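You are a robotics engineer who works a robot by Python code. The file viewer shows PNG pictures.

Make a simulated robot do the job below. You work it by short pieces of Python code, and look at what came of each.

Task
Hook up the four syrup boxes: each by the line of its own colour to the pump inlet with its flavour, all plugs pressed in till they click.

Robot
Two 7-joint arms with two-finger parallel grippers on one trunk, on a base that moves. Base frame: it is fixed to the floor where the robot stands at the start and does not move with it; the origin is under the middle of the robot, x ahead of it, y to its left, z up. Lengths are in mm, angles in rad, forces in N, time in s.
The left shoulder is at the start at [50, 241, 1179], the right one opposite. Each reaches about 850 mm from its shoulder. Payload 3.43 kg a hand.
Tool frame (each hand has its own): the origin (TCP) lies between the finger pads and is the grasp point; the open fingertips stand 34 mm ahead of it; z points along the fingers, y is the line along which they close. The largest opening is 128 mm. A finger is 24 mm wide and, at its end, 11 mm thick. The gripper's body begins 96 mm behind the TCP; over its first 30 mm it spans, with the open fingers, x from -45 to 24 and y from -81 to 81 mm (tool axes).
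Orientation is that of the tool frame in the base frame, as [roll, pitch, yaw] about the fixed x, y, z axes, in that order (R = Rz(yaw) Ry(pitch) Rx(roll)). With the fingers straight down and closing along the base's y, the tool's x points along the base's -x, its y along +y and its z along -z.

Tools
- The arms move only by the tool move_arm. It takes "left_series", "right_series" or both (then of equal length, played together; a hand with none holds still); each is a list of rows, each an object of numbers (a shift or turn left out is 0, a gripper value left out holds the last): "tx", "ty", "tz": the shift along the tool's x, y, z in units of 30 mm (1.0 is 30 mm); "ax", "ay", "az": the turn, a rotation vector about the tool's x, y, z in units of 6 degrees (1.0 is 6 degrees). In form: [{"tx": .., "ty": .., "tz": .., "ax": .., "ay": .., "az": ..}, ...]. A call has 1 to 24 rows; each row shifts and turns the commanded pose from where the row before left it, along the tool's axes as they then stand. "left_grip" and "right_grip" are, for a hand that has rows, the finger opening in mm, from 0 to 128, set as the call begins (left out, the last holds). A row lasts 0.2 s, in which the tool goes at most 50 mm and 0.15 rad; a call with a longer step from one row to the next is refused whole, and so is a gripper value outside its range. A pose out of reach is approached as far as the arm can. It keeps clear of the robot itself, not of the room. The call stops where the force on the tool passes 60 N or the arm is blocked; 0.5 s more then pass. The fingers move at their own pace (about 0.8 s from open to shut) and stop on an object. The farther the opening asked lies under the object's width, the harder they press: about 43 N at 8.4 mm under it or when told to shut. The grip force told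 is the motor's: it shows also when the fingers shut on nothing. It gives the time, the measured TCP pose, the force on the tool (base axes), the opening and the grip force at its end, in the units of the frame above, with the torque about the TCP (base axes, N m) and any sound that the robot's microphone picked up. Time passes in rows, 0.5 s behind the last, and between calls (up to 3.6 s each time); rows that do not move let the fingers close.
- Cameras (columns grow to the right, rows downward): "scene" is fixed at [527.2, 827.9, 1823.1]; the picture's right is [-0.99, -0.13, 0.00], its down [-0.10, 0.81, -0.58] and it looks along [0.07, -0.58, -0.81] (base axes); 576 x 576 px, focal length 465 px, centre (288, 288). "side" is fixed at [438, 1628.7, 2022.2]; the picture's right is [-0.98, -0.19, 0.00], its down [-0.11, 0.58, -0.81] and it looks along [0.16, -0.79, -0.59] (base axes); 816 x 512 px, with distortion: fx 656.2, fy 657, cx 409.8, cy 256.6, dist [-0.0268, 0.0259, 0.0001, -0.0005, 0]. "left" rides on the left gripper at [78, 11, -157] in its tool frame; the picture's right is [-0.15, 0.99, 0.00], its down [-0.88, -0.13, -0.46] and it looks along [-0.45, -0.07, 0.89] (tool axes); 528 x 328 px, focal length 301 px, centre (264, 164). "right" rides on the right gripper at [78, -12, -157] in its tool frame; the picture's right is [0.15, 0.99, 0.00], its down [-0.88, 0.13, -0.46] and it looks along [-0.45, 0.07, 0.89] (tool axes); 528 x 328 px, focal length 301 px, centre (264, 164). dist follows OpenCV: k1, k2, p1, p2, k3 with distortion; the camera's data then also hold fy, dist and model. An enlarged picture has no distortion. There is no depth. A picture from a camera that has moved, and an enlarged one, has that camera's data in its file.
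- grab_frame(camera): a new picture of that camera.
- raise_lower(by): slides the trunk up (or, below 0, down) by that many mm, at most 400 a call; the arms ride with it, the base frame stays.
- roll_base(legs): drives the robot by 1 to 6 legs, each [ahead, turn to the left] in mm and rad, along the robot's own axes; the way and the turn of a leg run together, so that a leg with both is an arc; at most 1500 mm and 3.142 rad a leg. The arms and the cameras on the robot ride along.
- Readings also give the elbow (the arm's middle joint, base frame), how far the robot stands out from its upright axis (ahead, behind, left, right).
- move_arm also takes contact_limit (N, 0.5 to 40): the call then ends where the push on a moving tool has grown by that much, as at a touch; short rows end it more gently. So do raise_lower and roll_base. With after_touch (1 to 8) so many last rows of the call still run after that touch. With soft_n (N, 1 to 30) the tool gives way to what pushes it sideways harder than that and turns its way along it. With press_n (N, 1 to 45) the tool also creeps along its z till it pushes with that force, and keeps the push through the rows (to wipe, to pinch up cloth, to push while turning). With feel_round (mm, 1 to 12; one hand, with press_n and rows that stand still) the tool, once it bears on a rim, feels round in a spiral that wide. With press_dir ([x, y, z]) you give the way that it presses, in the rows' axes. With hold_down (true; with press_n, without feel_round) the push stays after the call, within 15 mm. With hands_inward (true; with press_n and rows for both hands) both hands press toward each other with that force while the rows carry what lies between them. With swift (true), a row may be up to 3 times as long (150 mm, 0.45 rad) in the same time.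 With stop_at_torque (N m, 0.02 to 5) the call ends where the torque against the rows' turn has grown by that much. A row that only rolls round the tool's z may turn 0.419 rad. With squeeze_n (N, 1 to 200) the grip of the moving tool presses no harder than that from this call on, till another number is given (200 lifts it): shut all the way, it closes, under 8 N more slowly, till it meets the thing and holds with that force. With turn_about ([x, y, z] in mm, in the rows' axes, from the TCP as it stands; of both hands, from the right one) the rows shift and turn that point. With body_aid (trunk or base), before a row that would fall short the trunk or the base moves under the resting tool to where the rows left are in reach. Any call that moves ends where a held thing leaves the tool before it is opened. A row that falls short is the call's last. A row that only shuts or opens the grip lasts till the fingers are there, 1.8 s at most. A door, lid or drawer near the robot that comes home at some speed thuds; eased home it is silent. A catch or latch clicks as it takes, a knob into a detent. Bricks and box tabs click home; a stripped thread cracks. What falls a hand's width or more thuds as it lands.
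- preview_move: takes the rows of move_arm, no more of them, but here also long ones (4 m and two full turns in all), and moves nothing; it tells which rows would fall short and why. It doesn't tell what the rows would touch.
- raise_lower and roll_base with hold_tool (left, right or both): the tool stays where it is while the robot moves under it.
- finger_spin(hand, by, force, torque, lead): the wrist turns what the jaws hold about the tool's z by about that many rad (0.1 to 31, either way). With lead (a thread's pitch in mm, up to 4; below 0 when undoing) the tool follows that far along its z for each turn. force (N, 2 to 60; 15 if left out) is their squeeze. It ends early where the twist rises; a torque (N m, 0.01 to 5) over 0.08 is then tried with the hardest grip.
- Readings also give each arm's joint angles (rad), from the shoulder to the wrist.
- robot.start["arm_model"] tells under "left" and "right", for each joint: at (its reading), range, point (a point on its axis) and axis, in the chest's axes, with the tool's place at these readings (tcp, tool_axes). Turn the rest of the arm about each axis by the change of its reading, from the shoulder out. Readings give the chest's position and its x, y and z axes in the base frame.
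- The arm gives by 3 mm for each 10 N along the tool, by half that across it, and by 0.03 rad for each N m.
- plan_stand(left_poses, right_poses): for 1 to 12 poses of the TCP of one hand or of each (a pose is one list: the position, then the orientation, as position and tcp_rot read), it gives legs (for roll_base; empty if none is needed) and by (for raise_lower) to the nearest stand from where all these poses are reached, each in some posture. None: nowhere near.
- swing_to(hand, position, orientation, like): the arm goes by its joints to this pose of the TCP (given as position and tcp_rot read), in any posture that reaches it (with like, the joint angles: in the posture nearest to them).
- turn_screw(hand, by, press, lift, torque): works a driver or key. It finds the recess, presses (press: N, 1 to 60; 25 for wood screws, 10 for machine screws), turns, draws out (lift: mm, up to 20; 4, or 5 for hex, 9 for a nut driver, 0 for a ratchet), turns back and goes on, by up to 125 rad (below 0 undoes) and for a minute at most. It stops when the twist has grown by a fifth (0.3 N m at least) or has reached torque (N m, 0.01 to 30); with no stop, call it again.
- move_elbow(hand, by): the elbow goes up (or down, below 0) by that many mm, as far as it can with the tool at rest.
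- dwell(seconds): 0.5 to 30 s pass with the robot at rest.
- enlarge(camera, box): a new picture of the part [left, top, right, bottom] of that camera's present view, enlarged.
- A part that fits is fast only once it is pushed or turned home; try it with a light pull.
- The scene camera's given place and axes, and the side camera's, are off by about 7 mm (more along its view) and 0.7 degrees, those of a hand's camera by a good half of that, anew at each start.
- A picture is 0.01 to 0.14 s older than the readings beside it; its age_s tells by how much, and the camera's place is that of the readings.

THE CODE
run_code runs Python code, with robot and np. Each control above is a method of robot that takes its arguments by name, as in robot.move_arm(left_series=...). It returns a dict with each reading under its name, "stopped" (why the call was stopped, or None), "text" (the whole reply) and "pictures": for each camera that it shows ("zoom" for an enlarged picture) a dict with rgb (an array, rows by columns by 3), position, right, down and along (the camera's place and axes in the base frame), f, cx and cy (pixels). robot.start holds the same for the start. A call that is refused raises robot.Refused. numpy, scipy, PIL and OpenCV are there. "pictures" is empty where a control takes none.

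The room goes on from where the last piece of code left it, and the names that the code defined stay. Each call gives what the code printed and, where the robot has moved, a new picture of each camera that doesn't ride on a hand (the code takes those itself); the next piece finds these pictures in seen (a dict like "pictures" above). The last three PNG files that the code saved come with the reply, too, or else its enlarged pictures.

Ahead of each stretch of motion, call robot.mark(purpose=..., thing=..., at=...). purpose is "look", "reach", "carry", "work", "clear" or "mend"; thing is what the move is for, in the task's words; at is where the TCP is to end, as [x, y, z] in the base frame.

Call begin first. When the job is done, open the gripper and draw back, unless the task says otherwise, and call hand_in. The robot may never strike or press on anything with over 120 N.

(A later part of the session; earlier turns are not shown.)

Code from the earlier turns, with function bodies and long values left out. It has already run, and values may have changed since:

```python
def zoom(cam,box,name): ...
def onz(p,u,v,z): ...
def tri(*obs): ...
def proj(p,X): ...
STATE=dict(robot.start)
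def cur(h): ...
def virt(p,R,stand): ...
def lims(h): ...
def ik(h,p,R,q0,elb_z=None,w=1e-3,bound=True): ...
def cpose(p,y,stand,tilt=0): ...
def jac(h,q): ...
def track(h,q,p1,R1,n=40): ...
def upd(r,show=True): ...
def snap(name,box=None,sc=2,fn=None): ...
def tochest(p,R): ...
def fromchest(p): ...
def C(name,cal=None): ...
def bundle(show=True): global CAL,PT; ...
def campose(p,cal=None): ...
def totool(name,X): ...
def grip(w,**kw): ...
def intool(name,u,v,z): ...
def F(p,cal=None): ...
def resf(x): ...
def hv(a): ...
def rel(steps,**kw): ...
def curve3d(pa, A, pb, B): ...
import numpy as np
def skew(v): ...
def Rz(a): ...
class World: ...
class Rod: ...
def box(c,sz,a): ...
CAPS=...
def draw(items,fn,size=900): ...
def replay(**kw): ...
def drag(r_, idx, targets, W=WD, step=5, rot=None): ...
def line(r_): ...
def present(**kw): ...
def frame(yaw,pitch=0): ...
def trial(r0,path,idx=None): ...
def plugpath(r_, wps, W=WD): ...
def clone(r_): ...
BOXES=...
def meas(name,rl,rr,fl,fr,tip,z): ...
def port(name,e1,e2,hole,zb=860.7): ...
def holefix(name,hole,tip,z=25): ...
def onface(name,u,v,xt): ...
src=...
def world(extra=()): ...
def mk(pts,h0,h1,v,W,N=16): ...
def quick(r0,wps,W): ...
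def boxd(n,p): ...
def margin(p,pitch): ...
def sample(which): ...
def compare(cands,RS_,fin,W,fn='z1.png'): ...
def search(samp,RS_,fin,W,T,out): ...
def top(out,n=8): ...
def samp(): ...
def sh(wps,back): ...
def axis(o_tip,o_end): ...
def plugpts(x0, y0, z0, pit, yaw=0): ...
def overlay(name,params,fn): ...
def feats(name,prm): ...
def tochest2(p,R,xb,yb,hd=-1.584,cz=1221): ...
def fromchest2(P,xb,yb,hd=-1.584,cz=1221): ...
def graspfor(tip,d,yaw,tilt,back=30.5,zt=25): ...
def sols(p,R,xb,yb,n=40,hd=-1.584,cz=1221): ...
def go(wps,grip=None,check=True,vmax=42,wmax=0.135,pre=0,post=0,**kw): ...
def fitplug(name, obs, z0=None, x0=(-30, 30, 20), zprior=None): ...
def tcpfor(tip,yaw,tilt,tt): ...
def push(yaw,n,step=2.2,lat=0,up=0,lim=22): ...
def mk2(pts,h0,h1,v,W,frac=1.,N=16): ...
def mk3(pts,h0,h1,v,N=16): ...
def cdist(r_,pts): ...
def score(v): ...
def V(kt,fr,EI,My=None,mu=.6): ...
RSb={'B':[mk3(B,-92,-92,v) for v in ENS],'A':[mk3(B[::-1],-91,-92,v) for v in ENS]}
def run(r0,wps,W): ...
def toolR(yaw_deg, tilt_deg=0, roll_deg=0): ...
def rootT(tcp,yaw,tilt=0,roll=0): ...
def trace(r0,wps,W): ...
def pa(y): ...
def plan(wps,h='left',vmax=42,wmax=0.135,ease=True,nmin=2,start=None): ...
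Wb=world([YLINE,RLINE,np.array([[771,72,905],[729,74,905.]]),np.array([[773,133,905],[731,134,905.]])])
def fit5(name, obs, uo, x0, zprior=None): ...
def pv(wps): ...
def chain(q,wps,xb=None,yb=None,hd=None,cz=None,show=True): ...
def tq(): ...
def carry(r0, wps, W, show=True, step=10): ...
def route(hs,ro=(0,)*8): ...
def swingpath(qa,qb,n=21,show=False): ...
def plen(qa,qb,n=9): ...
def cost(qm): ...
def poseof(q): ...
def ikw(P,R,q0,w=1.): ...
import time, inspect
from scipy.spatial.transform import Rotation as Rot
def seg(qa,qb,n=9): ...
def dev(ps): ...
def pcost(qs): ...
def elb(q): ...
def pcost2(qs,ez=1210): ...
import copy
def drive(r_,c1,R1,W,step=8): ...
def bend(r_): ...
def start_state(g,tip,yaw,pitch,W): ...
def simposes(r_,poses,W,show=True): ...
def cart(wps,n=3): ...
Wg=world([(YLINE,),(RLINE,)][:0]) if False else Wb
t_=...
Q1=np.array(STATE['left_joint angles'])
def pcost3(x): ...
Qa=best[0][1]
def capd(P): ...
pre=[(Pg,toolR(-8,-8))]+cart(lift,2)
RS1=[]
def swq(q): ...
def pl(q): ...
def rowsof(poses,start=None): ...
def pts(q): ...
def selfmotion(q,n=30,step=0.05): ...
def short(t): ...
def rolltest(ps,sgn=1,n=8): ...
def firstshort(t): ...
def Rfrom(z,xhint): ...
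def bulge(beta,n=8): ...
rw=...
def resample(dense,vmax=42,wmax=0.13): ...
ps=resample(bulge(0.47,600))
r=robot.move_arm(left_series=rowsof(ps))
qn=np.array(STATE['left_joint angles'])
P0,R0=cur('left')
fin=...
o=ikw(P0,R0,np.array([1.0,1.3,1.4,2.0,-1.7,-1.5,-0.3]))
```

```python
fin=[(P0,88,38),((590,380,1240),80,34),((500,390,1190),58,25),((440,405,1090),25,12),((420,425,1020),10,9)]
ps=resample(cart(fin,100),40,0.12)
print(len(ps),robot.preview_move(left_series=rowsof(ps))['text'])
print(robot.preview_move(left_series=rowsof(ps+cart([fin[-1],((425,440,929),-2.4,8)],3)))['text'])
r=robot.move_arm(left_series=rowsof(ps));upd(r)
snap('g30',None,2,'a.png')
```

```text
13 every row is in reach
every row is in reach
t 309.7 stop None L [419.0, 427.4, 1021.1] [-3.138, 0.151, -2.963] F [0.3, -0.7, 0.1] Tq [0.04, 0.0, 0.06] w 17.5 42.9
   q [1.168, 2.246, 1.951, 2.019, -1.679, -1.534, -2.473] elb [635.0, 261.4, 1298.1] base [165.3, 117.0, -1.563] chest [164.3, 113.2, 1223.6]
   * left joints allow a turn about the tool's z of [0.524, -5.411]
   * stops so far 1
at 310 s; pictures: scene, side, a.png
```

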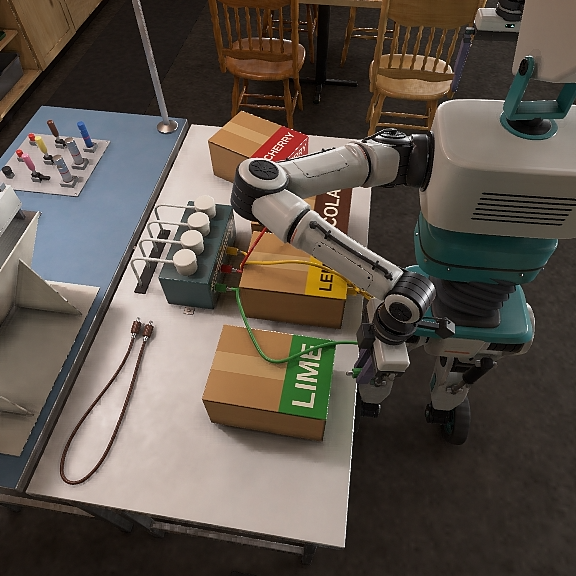

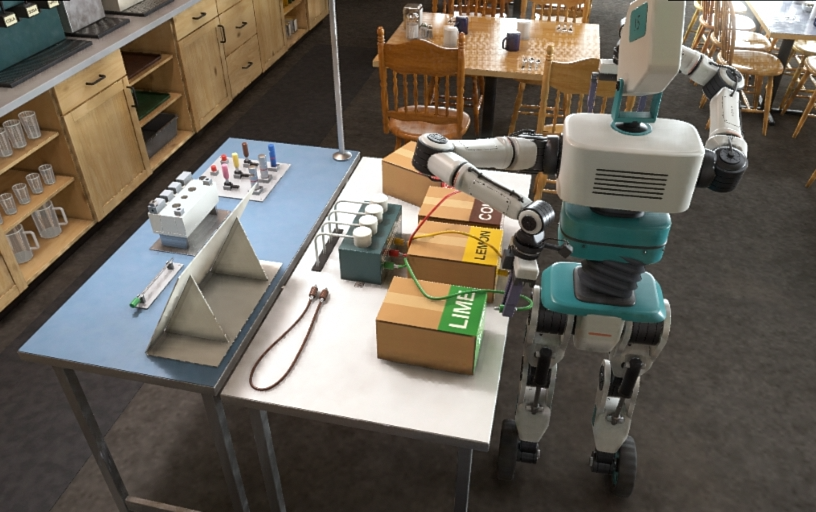

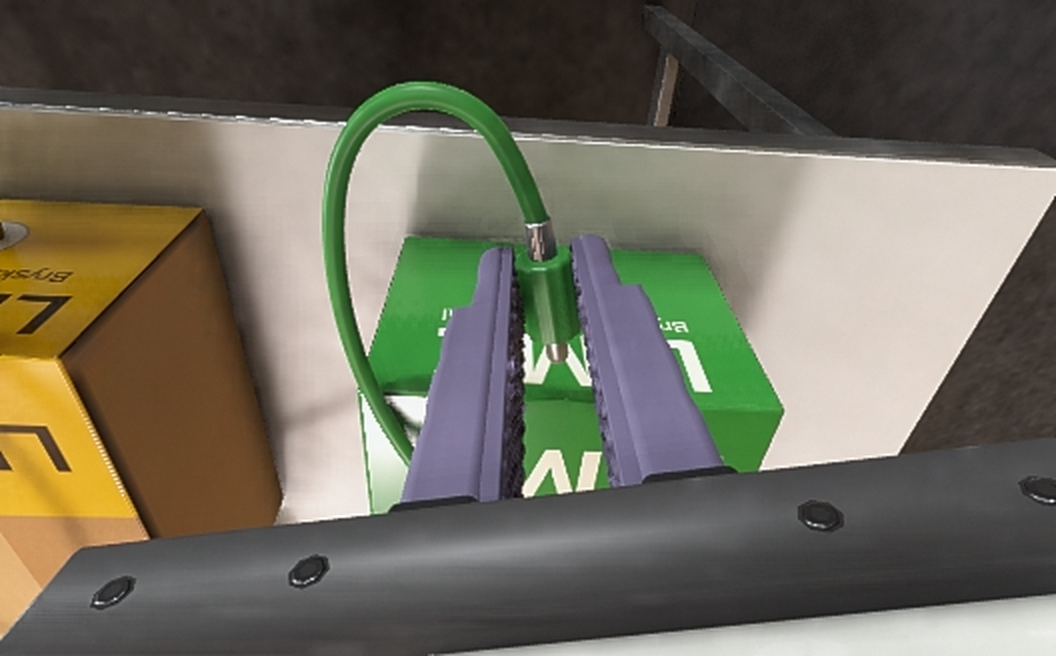

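```python
c=C('g30')
for uv,z in [((404,238),860.7),((702,254),860.7),((357,392),990),((783,410),990)]: print(onz(c,*uv,z))
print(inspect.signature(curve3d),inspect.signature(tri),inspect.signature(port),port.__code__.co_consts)
Z1=zoom('scene',[215,265,395,445],'a.png');Z2=zoom('side',[380,235,550,345],'b.png')
snap('g31',[215,95,335,215],2,'c.png')
```

```text
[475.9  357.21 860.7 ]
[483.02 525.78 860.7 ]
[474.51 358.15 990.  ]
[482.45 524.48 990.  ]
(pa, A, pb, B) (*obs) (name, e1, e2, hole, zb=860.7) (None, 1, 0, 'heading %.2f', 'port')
at 310 s; pictures: a.png, b.png, c.png
```

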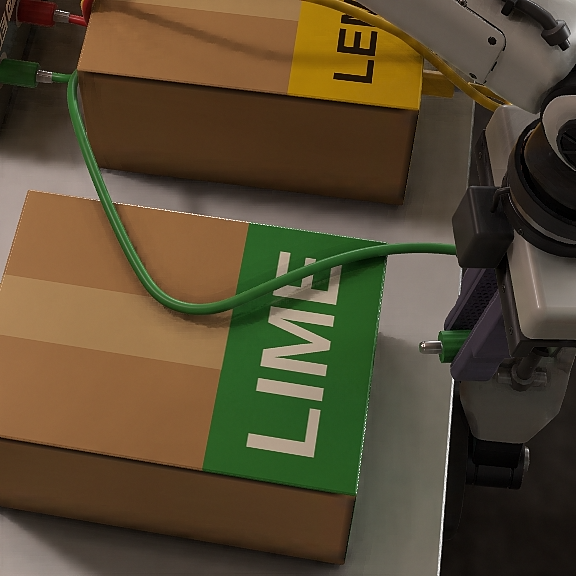

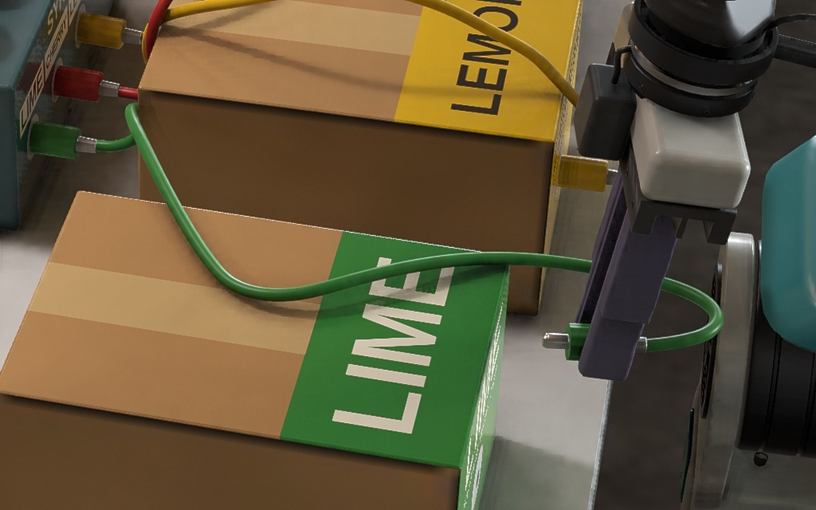

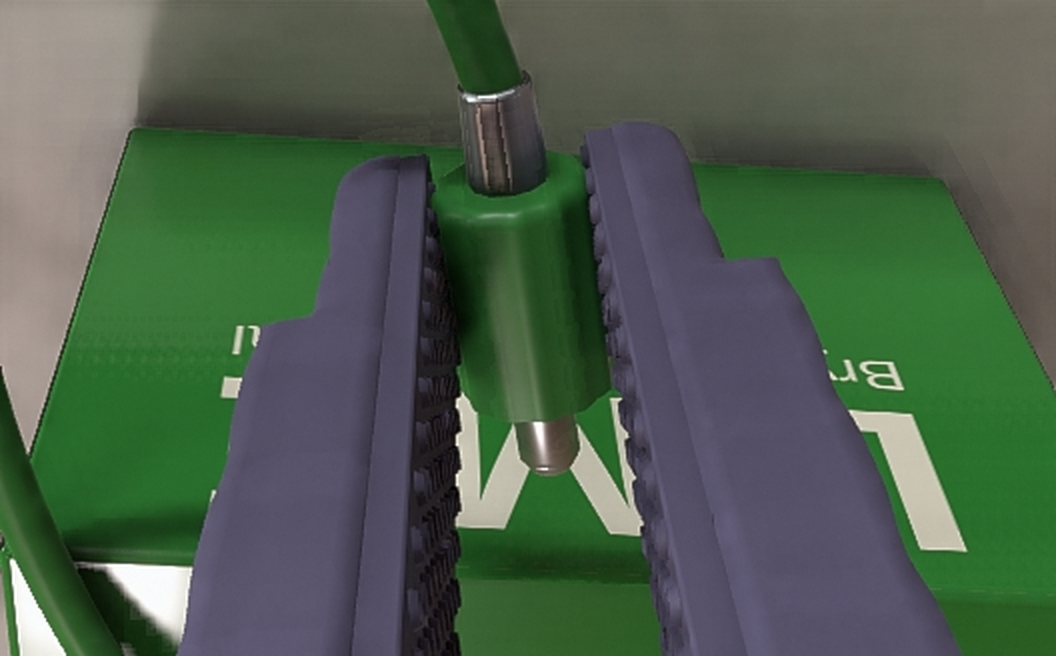

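```python
A=np.array([(56,76),(71,78),(73,105),(88,155),(110,210),(140,272),(165,300),(195,310),(235,303),(290,277),(340,257),(390,248),(455,249)],float)
Bq=np.array([(100,146),(128,140),(134,110),(150,140),(175,200),(205,252),(235,285),(275,294),(330,286),(400,267),(470,258),(520,259),(590,265)],float)
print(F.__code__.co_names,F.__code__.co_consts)
try:
    GL=curve3d(F(Z1),A,F(Z2),Bq);print(np.round(GL))
except Exception as e: print('ERR',e)
# plug axis from the side and scene cameras
print(tri((F(Z1),419,347),(F(Z2),544,340)))
Z3=zoom('side',[485,295,535,325],'b.png')
```

```text
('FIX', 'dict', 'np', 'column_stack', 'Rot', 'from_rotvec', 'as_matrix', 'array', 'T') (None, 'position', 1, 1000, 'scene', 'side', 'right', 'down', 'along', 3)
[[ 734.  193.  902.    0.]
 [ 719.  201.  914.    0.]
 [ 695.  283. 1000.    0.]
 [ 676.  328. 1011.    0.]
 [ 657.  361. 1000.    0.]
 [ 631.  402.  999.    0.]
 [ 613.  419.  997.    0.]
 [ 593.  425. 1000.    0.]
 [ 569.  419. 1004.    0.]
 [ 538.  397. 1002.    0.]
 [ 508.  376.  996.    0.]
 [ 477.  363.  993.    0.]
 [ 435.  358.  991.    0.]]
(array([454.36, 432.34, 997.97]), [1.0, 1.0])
at 310 s; pictures: b.png
```

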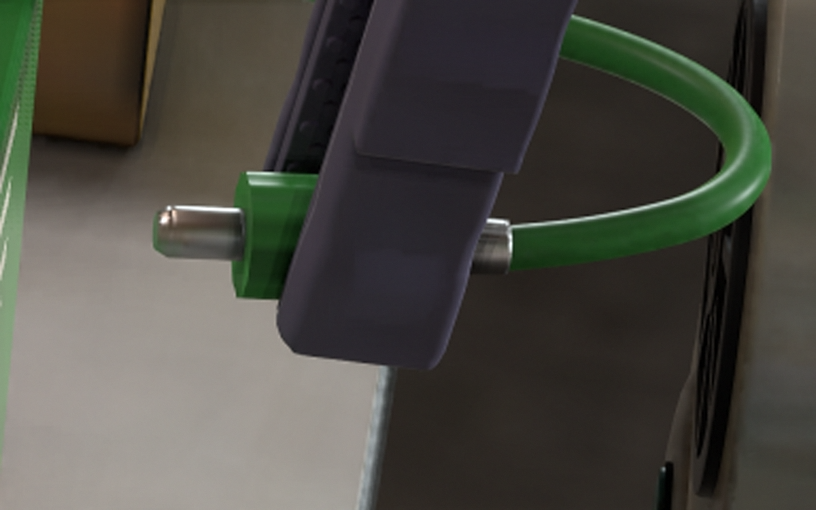

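```python
Pc,Rc=cur('left')
def onplane_tool(cam,u,v,y=-0.5):
    o=np.array(cam['position'],float);dr=np.array(cam['along'])+np.array(cam['right'])*(u-cam['cx'])/cam['f']+np.array(cam['down'])*(v-cam['cy'])/cam['f']
    ot=Rc.T@(o-Pc);dt=Rc.T@dr;return ot+dt*(y-ot[1])/dt[1]
z3=F(Z3)
a1=onplane_tool(z3,155,232);a2=onplane_tool(z3,511,247);print(a1,a2,np.linalg.norm(a1-a2),np.degrees(np.arctan2(a1[2]-a2[2],a2[0]-a1[0])))
f1=onplane_tool(z3,290,353,18);f2=onplane_tool(z3,440,369,18);print(f1,f2,np.degrees(np.arctan2(f1[2]-f2[2],f2[0]-f1[0])))
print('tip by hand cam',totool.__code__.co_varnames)
path=[pre[-1]]+seg(Q1,Qa,9)[1:]+[(np.array([670,365,1235.]),toolR(88,38))]+cart(fin,2)
RS2=[]
for r0 in RS1:
    r_=copy.deepcopy(r0);simposes(r_,path,Wg,False);RS2.append(r_);print(np.round(r_.P()[7::8]).astype(int).tolist())
for nm,w in [('straight',[fin[-1],((425,440,960),0,8),((434,443,929),-2.4,8)]),('bow',[fin[-1],((420,400,1000),8,8),((422,420,950),0,8),((434,443,929),-2.4,8)])]:
    for r0 in RS2:
        r_=copy.deepcopy(r0);print(nm);simposes(r_,[path[-1]]+cart(w,1),Wg,True);print(np.round(r_.P()[63::8]).astype(int).tolist())
```

```text
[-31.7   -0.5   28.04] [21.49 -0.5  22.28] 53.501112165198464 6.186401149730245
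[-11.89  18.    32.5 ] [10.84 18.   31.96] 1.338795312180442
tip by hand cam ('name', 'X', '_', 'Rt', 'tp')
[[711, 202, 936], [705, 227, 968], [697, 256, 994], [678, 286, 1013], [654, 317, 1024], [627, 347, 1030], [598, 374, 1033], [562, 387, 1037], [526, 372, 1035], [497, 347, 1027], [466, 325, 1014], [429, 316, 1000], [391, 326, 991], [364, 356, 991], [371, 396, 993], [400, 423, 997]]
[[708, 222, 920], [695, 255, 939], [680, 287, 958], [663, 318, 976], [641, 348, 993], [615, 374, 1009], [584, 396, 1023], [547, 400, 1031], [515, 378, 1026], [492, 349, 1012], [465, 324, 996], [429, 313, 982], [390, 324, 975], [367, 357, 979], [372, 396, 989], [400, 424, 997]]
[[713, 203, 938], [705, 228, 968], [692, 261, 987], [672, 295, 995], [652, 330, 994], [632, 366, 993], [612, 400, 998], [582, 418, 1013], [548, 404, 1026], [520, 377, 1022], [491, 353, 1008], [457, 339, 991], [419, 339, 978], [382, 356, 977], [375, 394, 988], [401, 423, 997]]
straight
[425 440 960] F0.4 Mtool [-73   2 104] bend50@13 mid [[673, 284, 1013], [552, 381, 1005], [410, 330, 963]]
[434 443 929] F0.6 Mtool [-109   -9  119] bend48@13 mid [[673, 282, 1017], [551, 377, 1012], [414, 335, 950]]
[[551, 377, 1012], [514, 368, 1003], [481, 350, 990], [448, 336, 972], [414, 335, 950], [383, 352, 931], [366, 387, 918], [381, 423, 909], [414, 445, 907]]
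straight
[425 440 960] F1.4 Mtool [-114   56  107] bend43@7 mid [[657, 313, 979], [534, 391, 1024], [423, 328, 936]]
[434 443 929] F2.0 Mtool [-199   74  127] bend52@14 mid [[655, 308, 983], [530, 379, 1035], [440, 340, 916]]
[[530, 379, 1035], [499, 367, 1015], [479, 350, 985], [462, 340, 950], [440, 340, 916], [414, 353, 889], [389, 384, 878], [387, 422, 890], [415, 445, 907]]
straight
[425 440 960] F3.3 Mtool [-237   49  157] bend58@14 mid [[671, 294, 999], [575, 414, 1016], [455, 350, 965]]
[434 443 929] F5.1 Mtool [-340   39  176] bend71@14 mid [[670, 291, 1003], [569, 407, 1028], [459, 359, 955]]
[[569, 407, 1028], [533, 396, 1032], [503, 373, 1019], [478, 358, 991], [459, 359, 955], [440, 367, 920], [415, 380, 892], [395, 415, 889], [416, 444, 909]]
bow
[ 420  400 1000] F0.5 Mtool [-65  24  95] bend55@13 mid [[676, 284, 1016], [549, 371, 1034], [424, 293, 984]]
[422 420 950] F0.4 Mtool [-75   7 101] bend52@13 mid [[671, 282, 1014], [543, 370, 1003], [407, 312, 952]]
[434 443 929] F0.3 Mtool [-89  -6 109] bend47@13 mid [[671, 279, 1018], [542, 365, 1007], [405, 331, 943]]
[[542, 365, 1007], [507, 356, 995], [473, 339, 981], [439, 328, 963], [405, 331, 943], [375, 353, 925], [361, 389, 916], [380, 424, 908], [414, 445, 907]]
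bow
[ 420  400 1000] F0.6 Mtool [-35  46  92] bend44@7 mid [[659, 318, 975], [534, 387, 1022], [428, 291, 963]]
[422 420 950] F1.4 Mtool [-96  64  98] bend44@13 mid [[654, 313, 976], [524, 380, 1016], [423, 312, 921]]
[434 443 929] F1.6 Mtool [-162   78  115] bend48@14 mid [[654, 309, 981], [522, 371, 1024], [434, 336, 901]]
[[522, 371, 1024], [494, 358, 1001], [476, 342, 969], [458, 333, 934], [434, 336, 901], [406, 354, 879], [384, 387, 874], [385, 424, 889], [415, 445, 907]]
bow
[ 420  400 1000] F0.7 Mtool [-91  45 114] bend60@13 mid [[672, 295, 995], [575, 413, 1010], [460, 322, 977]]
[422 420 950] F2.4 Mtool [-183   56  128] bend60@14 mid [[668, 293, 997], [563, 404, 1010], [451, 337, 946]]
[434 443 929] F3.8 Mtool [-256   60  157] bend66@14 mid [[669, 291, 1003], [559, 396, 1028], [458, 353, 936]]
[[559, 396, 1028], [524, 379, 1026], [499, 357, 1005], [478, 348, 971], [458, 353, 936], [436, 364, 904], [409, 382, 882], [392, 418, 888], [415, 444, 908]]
at 310 s; pictures: none, as the robot has not moved
```

```python
TTg=np.array([-30.7,-0.5,29.0])
Pt=tcpfor(np.array([466,442,904.]),-2.4,7,TTg);print(Pt)
wps=[((419,402,1002),8,8),((421,416,955),1,7),((427,438,932),-2.4,7),(Pt,-2.4,7)]
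print(pv(wps))
go(wps,vmax=30)
snap('g32',[215,95,335,215],2,'a.png')
snap('g33',None,2,'b.png')
```

```text
[432.05 443.92 929.04]
every row is in reach
t 311.8 stop None L [433.4, 444.7, 930.1] [-3.141, 0.12, 3.093] F [0.4, -0.6, -0.2] Tq [-0.04, -0.02, 0.1] w 17.5 42.7
   q [1.363, 2.253, 2.025, 1.904, -1.541, -1.36, -2.627] elb [635.9, 275.7, 1259.7] base [165.3, 117.0, -1.563] chest [164.3, 113.2, 1223.6]
   * left joints allow a turn about the tool's z of [0.349, -5.585]
   * stops so far 1
at 313 s; pictures: scene, side, a.png, b.png
```

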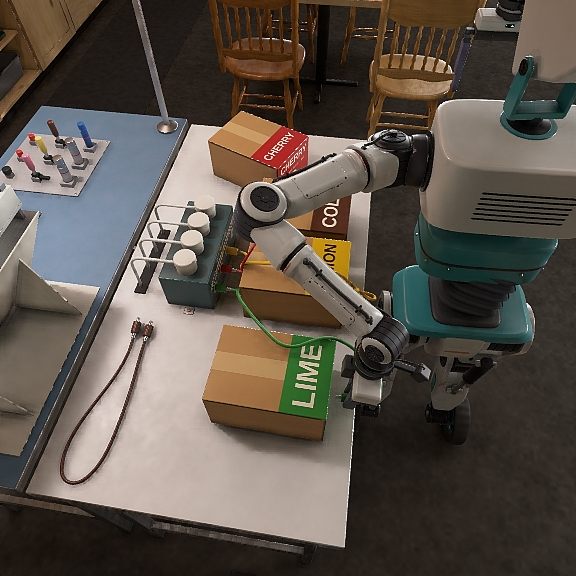

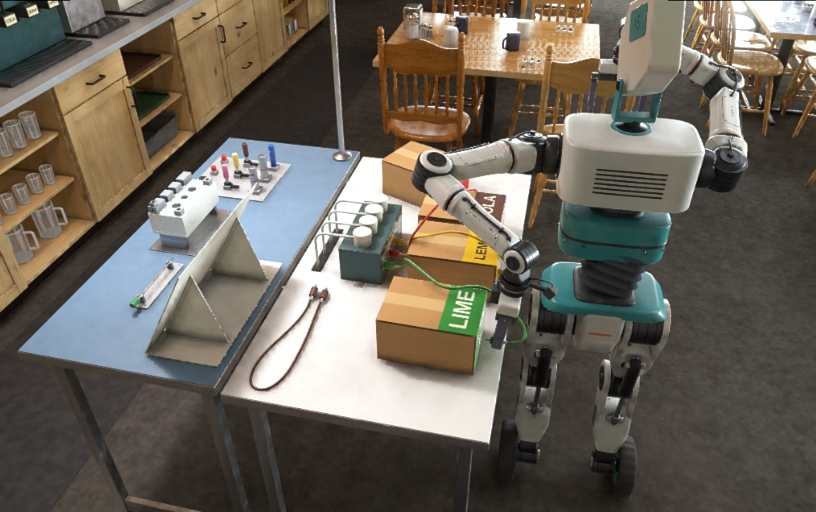

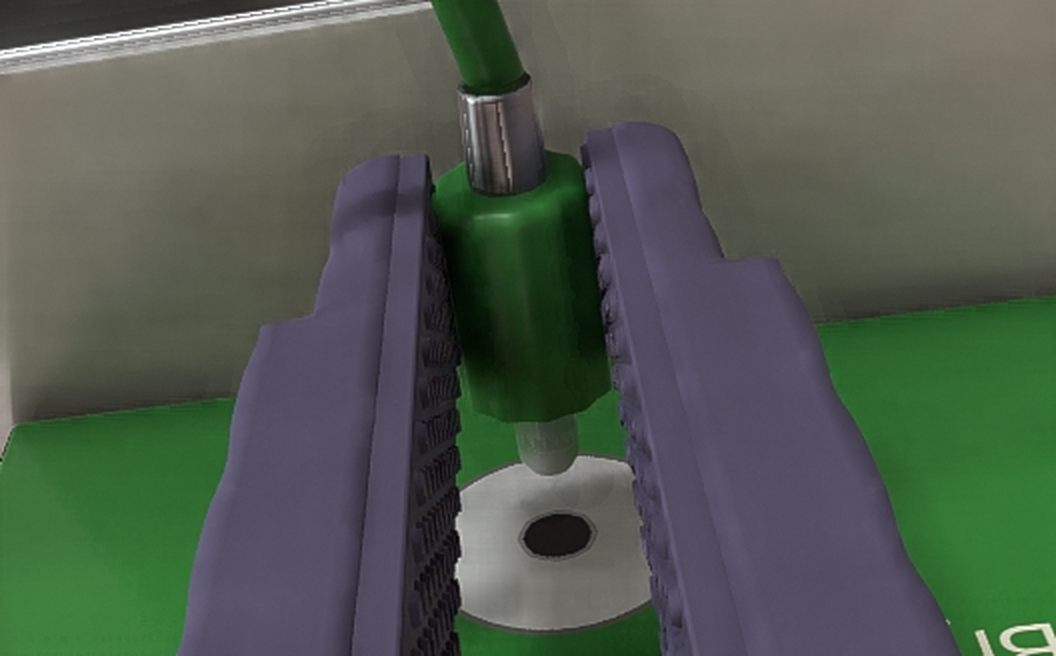

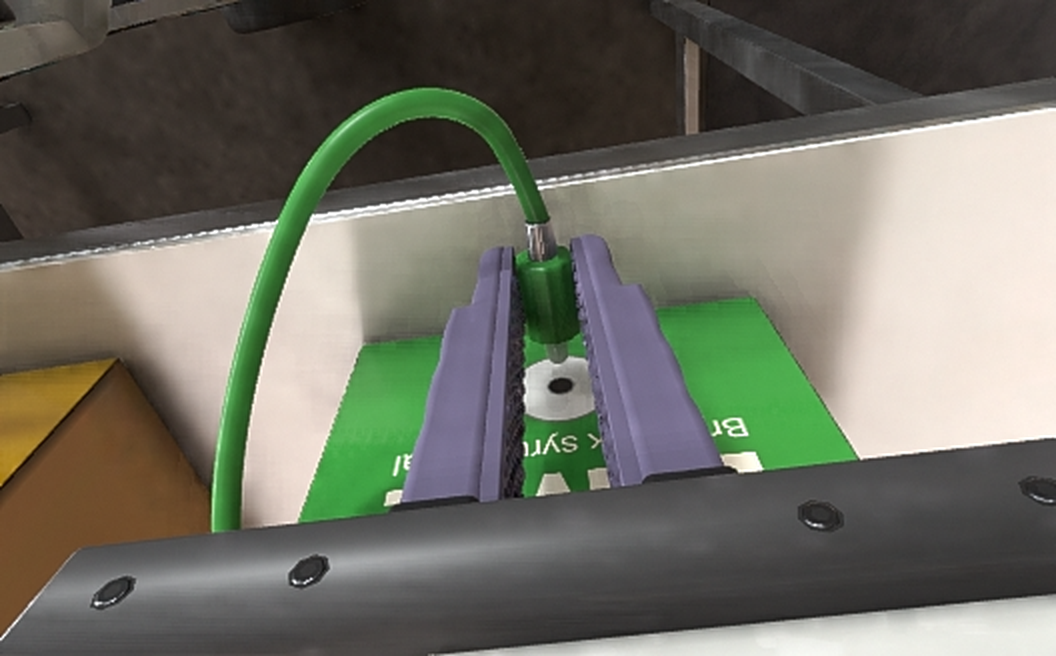

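```python
print(port('g33',(361,346),(751,296),(561,385)))
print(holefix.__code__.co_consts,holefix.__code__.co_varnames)
print(holefix('g32',(558,535),(549,460),29))
c=C('g32');Pc,Rc=cur('left')
def rayt(c,u,v):
    o=np.array(c['position'],float);dr=np.array(c['along'])+np.array(c['right'])*(u-c['cx'])/c['f']+np.array(c['down'])*(v-c['cy'])/c['f'];return o,dr
o,dr=rayt(c,558,535)
for z in (903,904,905): print(z,o+dr*(z-o[2])/dr[2])
print('tip',Pc+Rc@TTg, np.array(proj(c,Pc+Rc@TTg)))
Z3=zoom('side',[470,318,530,358],'b.png')
```

```text
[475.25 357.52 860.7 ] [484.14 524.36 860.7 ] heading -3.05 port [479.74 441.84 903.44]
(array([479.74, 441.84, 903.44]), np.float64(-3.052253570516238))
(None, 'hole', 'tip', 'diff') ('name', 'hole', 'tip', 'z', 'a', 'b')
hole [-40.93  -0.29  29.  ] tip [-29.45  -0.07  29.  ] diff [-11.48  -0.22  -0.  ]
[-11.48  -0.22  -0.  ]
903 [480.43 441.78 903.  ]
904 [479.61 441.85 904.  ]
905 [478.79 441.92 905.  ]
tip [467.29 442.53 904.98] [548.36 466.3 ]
at 317 s; pictures: b.png
```

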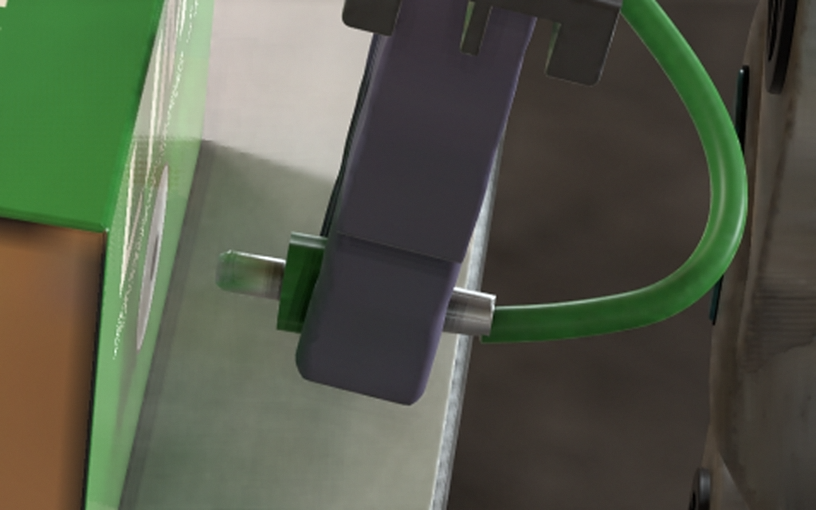

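```python
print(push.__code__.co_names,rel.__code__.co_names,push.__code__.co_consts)
robot.mark(purpose='work',thing='green line plug into the LIME box port',at=[459,443,929.5])
Pc,Rc=cur('left')
dv=hv(-2.7)*9.0+np.array([0,-0.2,-0.4])
t_=Rc.T@dv/30
rw=[dict(tx=float(t_[0]*k),ty=float(t_[1]*k),tz=float(t_[2]*k)) for k in (0.6,0.4)]
r=robot.move_arm(left_series=rw);upd(r)
snap('g34',[215,120,335,210],2,'a.png')
Z3=zoom('side',[470,318,530,358],'b.png')
```

```text
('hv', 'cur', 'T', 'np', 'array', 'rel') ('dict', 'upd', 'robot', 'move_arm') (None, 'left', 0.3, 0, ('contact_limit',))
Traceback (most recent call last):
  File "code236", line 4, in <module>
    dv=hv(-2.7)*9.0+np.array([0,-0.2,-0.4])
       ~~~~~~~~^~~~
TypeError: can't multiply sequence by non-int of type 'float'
at 317 s; pictures: none, as the robot has not moved
```

```python
print(hv(-2.7))
Pc,Rc=cur('left')
def hdir(a): return np.array([np.cos(np.radians(a)),np.sin(np.radians(a)),0.])
def shift(dv,fr=(0.6,0.4),**kw):
    Pc,Rc=cur('left');t_=Rc.T@np.array(dv,float)/30
    r=robot.move_arm(left_series=[dict(tx=float(t_[0]*k),ty=float(t_[1]*k),tz=float(t_[2]*k)) for k in fr],**kw);upd(r);return r
shift(hdir(-2.7)*9.0+np.array([0,-0.2,-0.4]))
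snap('g34',[215,120,335,210],2,'a.png')
Z3=zoom('side',[470,318,530,358],'b.png')
```

```text
(array([ 1.  , -0.05,  0.  ]), array([0.05, 1.  , 0.  ]))
t 321.6 stop None L [444.2, 444.1, 929.8] [-3.141, 0.12, 3.093] F [-0.4, 0.1, 0.3] Tq [-0.06, 0.03, 0.08] w 17.5 43.3
   q [1.361, 2.227, 2.028, 1.906, -1.534, -1.36, -2.606] elb [638.8, 267.3, 1257.0] base [165.3, 117.0, -1.563] chest [164.2, 113.3, 1223.6]
   * left joints allow a turn about the tool's z of [0.349, -5.585]
   * stops so far 1
at 323 s; pictures: scene, side, a.png, b.png
```

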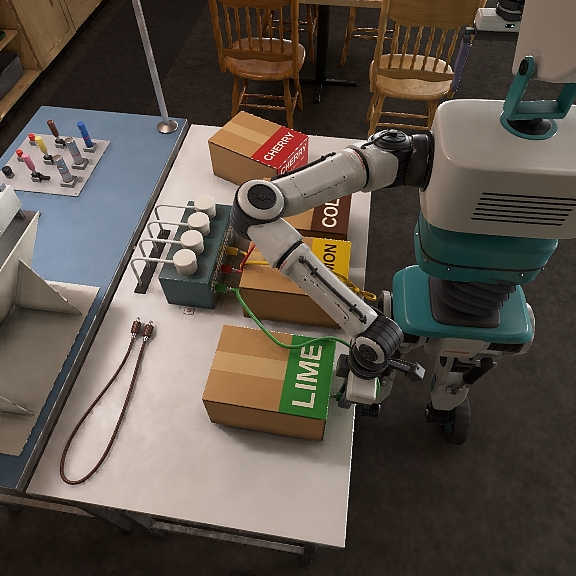

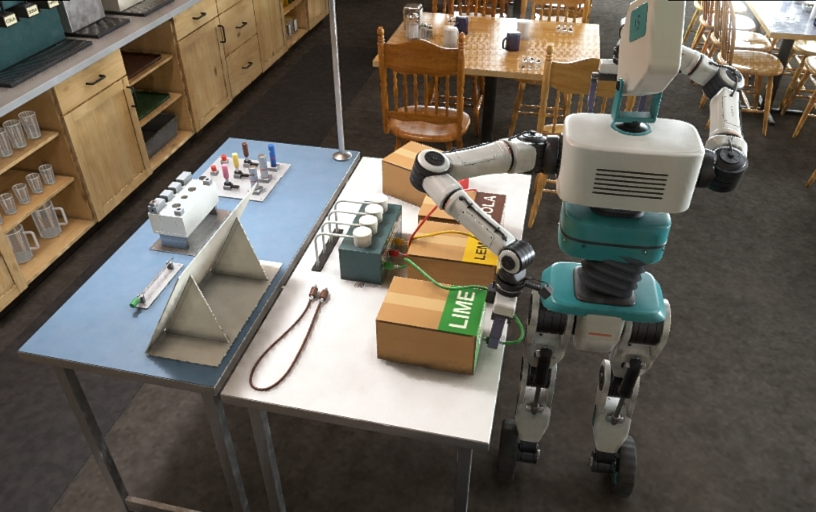

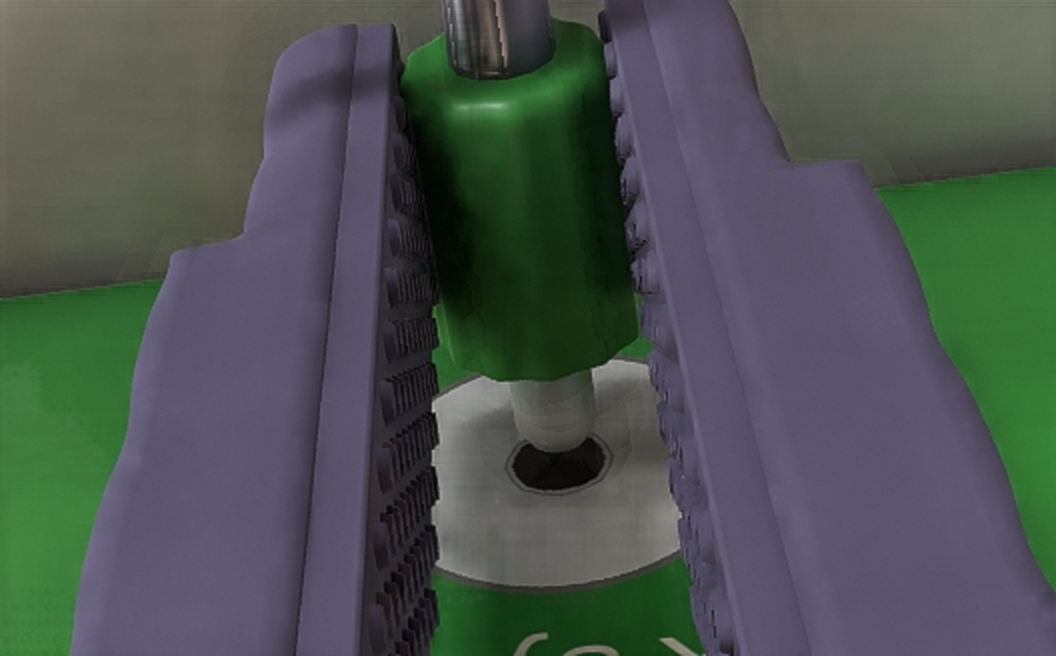

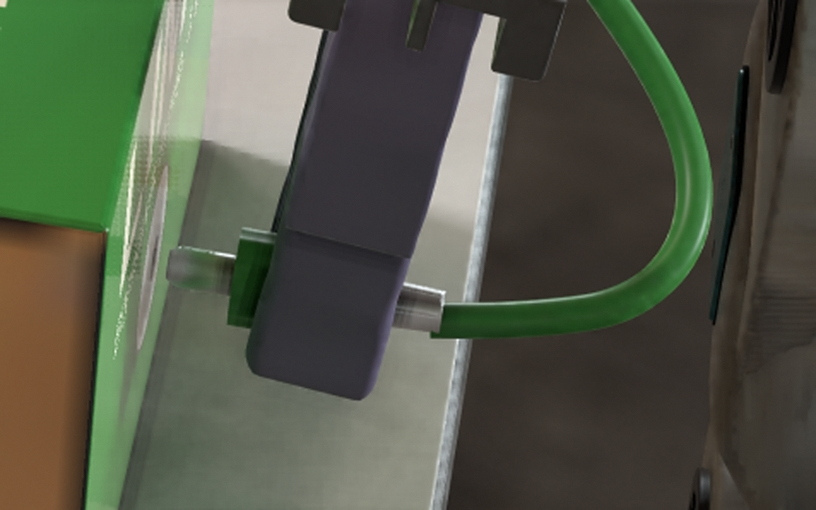

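```python
push(-2.7,10,lat=0.1,up=0.4,lim=22)
snap('g35',[215,120,335,210],2,'a.png')
Z3=zoom('side',[470,318,530,358],'b.png')
```

```text
t 327.1 stop None L [459.9, 442.6, 930.0] [3.14, 0.104, 3.094] F [-10.9, -0.1, -1.0] Tq [-0.02, 0.3, 0.04] w 17.5 43.1
   q [1.356, 2.166, 2.03, 1.913, -1.529, -1.353, -2.552] elb [650.2, 255.9, 1258.7] base [165.3, 117.0, -1.563] chest [165.0, 112.3, 1223.7]
   * left joints allow a turn about the tool's z of [0.349, -5.411]
   * heard snap
   * stops so far 1
at 327 s; pictures: scene, side, a.png, b.png
```

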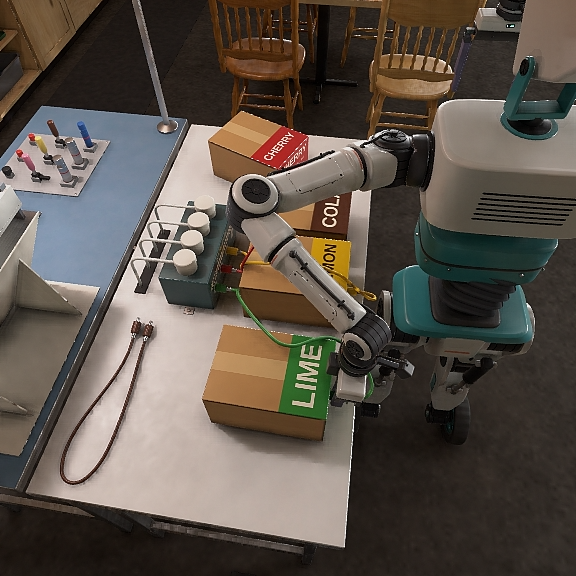

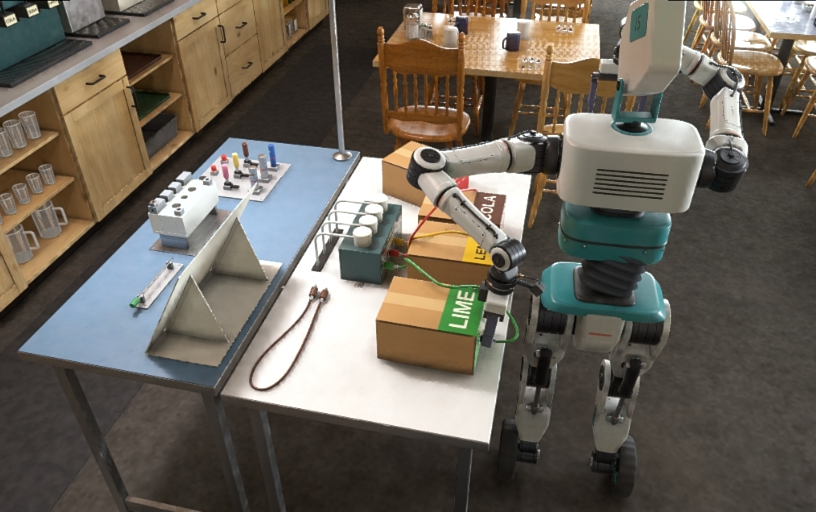

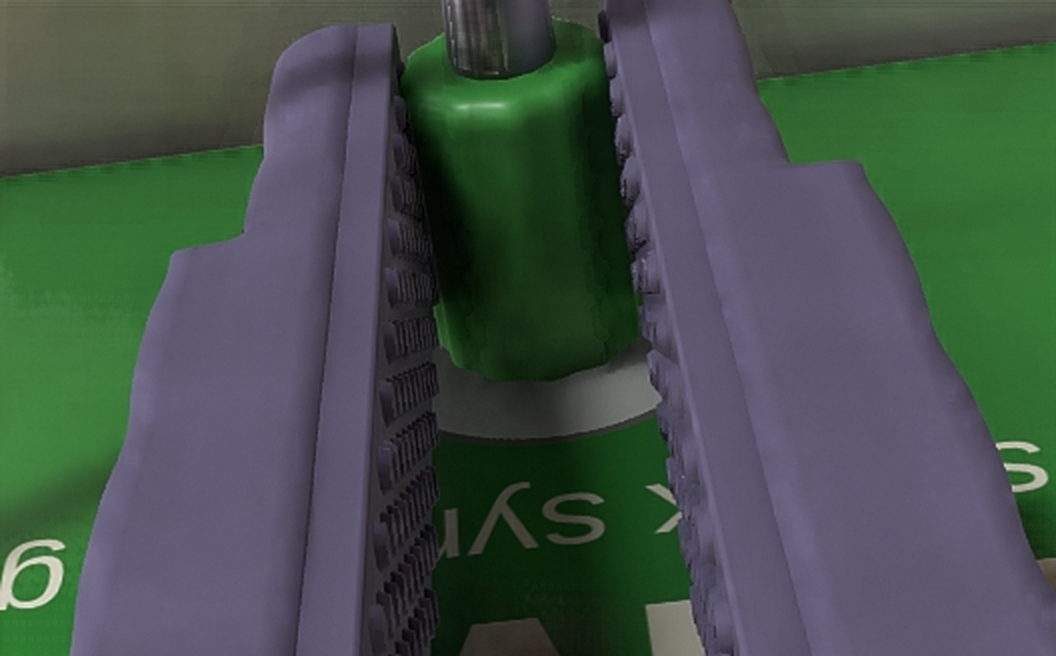

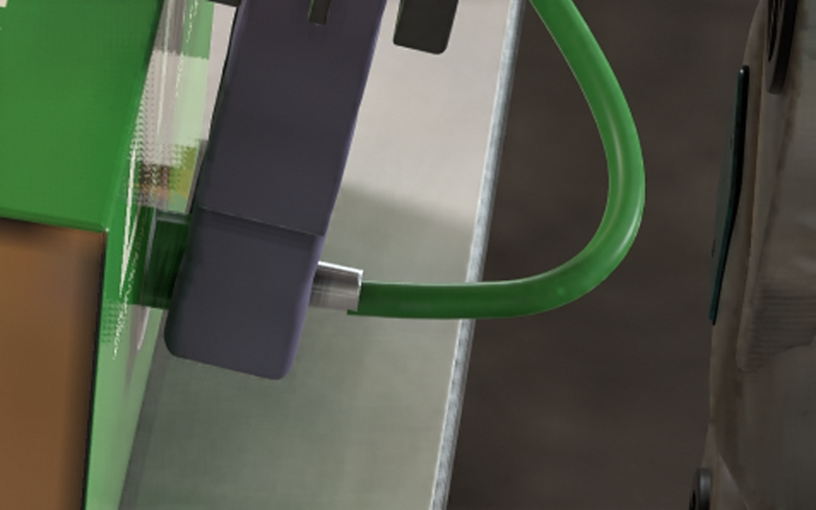

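```python
shift(-hdir(-2.7)*10.5,fr=(0.25,0.25,0.25,0.25,0,0))
snap('g36',[215,120,335,210],2,'a.png')
```

```text
t 328.3 stop None L [460.4, 442.5, 930.1] [-3.14, 0.132, 3.088] F [7.1, -1.8, 3.9] Tq [-0.09, -0.22, 0.0] w 17.5 43.2
   q [1.36, 2.196, 2.03, 1.906, -1.522, -1.374, -2.581] elb [647.6, 261.8, 1254.9] base [165.4, 117.0, -1.563] chest [166.0, 111.8, 1223.4]
   * left_mean force [7.16, -1.37, 3.27]
   * right_mean force [0.39, -0.16, -0.49]
   * left joints allow a turn about the tool's z of [0.349, -5.585]
   * stops so far 1
at 328 s; pictures: scene, side, a.png
```

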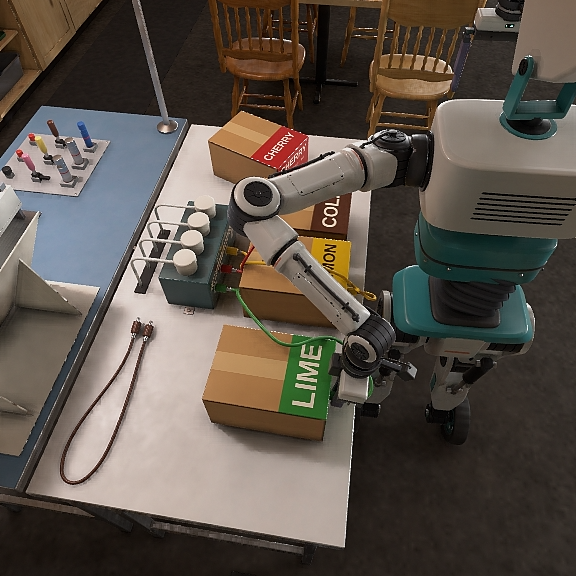

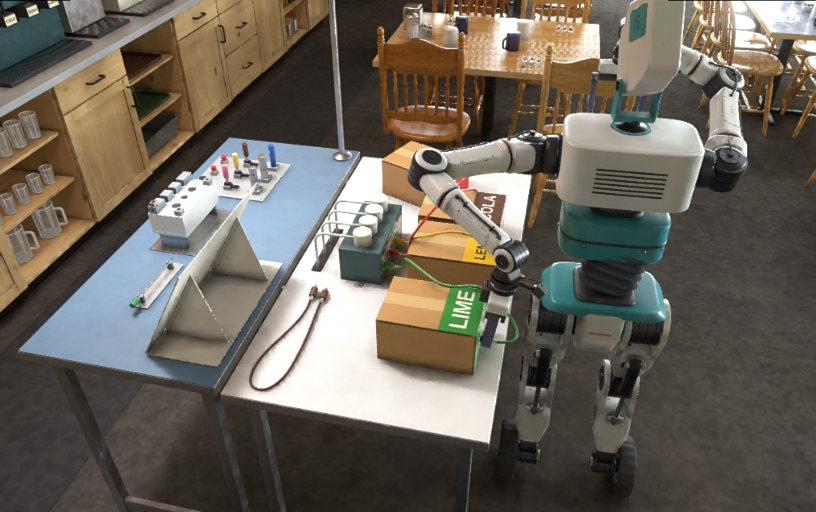

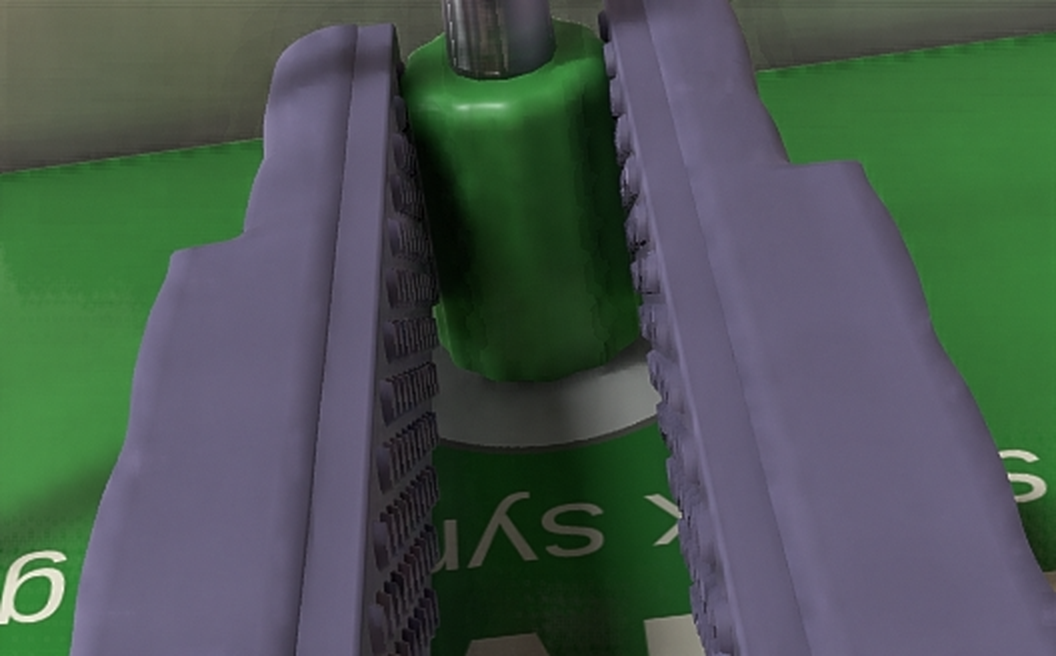

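```python
print(len(Wb.caps),len(CAPS),[ (np.round(a).tolist(),np.round(c).tolist(),r) for a,c,r in CAPS])
print([(np.round(c).tolist(),np.round(h).tolist(),round(a,2)) for c,h,a in Wb.boxes])
print([ (np.round(a).tolist(),r) for a,c,r in Wb.caps[len(CAPS):]])
for k in 'AB':
    for r_ in RSb[k]: print(k,np.round(r_.x0),round(r_.k*r_.L[0]),r_.K,r_.mu,getattr(r_,'My',None),np.round(r_.P()[-1]),round(r_.L[:-1].sum()))
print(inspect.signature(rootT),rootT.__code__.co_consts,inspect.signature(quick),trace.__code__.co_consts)
Z1=zoom('scene',[215,265,395,445],'a.png');Z2=zoom('side',[380,235,550,345],'b.png')
```

```text
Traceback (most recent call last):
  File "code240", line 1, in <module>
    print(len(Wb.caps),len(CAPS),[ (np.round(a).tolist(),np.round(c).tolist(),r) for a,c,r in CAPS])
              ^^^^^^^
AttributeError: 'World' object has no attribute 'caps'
at 328 s; pictures: none, as the robot has not moved
```

```python
for k,v in Wb.__dict__.items(): print(k,type(v),np.shape(v) if isinstance(v,np.ndarray) else len(v))
print(src[:1700])
print([ (np.round(a).tolist(),np.round(c).tolist(),r) for a,c,r in CAPS])
print(BOXES)
for k in 'AB':
    for r_ in RSb[k]: print(k,np.round(r_.x0),round(r_.k*r_.L[0]),r_.K,r_.mu,getattr(r_,'My',None),np.round(r_.P()[-1]),round(r_.L[:-1].sum()))
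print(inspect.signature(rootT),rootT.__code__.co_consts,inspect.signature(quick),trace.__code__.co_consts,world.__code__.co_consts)
Z1=zoom('scene',[215,265,395,445],'a.png');Z2=zoom('side',[380,235,550,345],'b.png')
```

```text
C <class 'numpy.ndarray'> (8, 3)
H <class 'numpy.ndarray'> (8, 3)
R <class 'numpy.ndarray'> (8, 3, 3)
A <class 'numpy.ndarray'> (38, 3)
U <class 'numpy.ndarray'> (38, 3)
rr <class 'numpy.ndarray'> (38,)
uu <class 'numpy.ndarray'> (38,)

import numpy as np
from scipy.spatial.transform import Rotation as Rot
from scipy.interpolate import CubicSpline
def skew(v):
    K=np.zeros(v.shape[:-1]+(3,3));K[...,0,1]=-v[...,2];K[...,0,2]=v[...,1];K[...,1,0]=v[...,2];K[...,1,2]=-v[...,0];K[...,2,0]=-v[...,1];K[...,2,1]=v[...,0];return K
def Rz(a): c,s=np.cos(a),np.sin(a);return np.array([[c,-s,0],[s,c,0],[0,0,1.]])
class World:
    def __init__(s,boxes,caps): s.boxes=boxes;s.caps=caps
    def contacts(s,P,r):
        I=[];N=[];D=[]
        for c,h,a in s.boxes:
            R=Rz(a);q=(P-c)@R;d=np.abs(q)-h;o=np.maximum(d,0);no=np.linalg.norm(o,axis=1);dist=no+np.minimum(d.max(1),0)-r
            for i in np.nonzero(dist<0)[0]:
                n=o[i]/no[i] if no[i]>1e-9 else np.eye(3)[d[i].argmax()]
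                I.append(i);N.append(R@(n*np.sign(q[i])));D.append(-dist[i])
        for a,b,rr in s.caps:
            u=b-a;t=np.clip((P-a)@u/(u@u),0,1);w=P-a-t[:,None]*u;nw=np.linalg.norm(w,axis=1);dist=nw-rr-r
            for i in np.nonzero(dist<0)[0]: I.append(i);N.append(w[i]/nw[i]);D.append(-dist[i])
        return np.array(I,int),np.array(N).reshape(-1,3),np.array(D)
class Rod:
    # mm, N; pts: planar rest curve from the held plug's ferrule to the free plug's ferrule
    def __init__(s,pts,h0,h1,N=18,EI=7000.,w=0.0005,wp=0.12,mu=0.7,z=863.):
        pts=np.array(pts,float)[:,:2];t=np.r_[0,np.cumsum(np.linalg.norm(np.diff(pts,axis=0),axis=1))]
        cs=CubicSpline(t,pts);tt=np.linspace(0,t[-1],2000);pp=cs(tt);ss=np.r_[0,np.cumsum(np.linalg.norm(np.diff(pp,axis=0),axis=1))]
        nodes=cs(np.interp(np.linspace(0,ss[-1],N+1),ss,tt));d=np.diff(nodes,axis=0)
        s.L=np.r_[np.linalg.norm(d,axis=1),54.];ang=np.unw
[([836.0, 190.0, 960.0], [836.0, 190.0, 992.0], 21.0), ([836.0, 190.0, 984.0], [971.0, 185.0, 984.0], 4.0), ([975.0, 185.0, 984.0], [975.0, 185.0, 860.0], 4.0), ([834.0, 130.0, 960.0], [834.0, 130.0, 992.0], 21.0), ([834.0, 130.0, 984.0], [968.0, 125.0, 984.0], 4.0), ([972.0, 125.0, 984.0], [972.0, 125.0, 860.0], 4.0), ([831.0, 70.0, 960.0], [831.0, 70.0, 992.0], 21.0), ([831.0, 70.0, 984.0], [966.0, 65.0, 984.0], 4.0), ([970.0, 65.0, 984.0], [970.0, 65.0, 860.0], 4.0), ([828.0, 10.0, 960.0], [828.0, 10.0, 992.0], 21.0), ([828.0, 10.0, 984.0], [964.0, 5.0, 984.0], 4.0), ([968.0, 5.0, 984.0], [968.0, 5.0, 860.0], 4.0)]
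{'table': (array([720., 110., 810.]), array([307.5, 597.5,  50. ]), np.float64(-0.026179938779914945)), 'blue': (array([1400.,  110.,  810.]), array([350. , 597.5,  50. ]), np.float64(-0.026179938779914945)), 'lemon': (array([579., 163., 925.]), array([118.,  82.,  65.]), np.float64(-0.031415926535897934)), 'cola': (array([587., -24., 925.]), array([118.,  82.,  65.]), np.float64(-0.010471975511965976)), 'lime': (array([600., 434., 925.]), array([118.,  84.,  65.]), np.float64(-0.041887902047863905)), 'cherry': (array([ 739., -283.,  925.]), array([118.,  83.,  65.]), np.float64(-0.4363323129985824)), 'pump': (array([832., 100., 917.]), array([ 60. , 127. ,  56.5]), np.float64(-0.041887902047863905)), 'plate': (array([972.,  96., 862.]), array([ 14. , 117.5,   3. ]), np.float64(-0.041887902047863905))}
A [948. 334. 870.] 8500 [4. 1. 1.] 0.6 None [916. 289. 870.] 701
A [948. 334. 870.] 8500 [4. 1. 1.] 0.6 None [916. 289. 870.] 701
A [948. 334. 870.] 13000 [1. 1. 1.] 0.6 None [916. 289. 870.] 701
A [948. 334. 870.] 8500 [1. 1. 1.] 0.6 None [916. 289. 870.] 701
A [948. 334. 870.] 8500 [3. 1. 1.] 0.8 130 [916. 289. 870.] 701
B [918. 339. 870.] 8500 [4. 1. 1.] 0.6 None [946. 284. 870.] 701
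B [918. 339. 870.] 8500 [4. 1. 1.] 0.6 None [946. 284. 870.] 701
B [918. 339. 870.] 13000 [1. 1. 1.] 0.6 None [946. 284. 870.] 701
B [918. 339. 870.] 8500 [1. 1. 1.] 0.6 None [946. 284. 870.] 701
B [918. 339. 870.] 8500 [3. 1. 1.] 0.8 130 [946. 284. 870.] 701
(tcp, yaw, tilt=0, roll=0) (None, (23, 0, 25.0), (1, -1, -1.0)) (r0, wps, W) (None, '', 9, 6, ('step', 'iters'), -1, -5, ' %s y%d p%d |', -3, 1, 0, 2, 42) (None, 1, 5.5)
at 328 s; pictures: a.png, b.png
```

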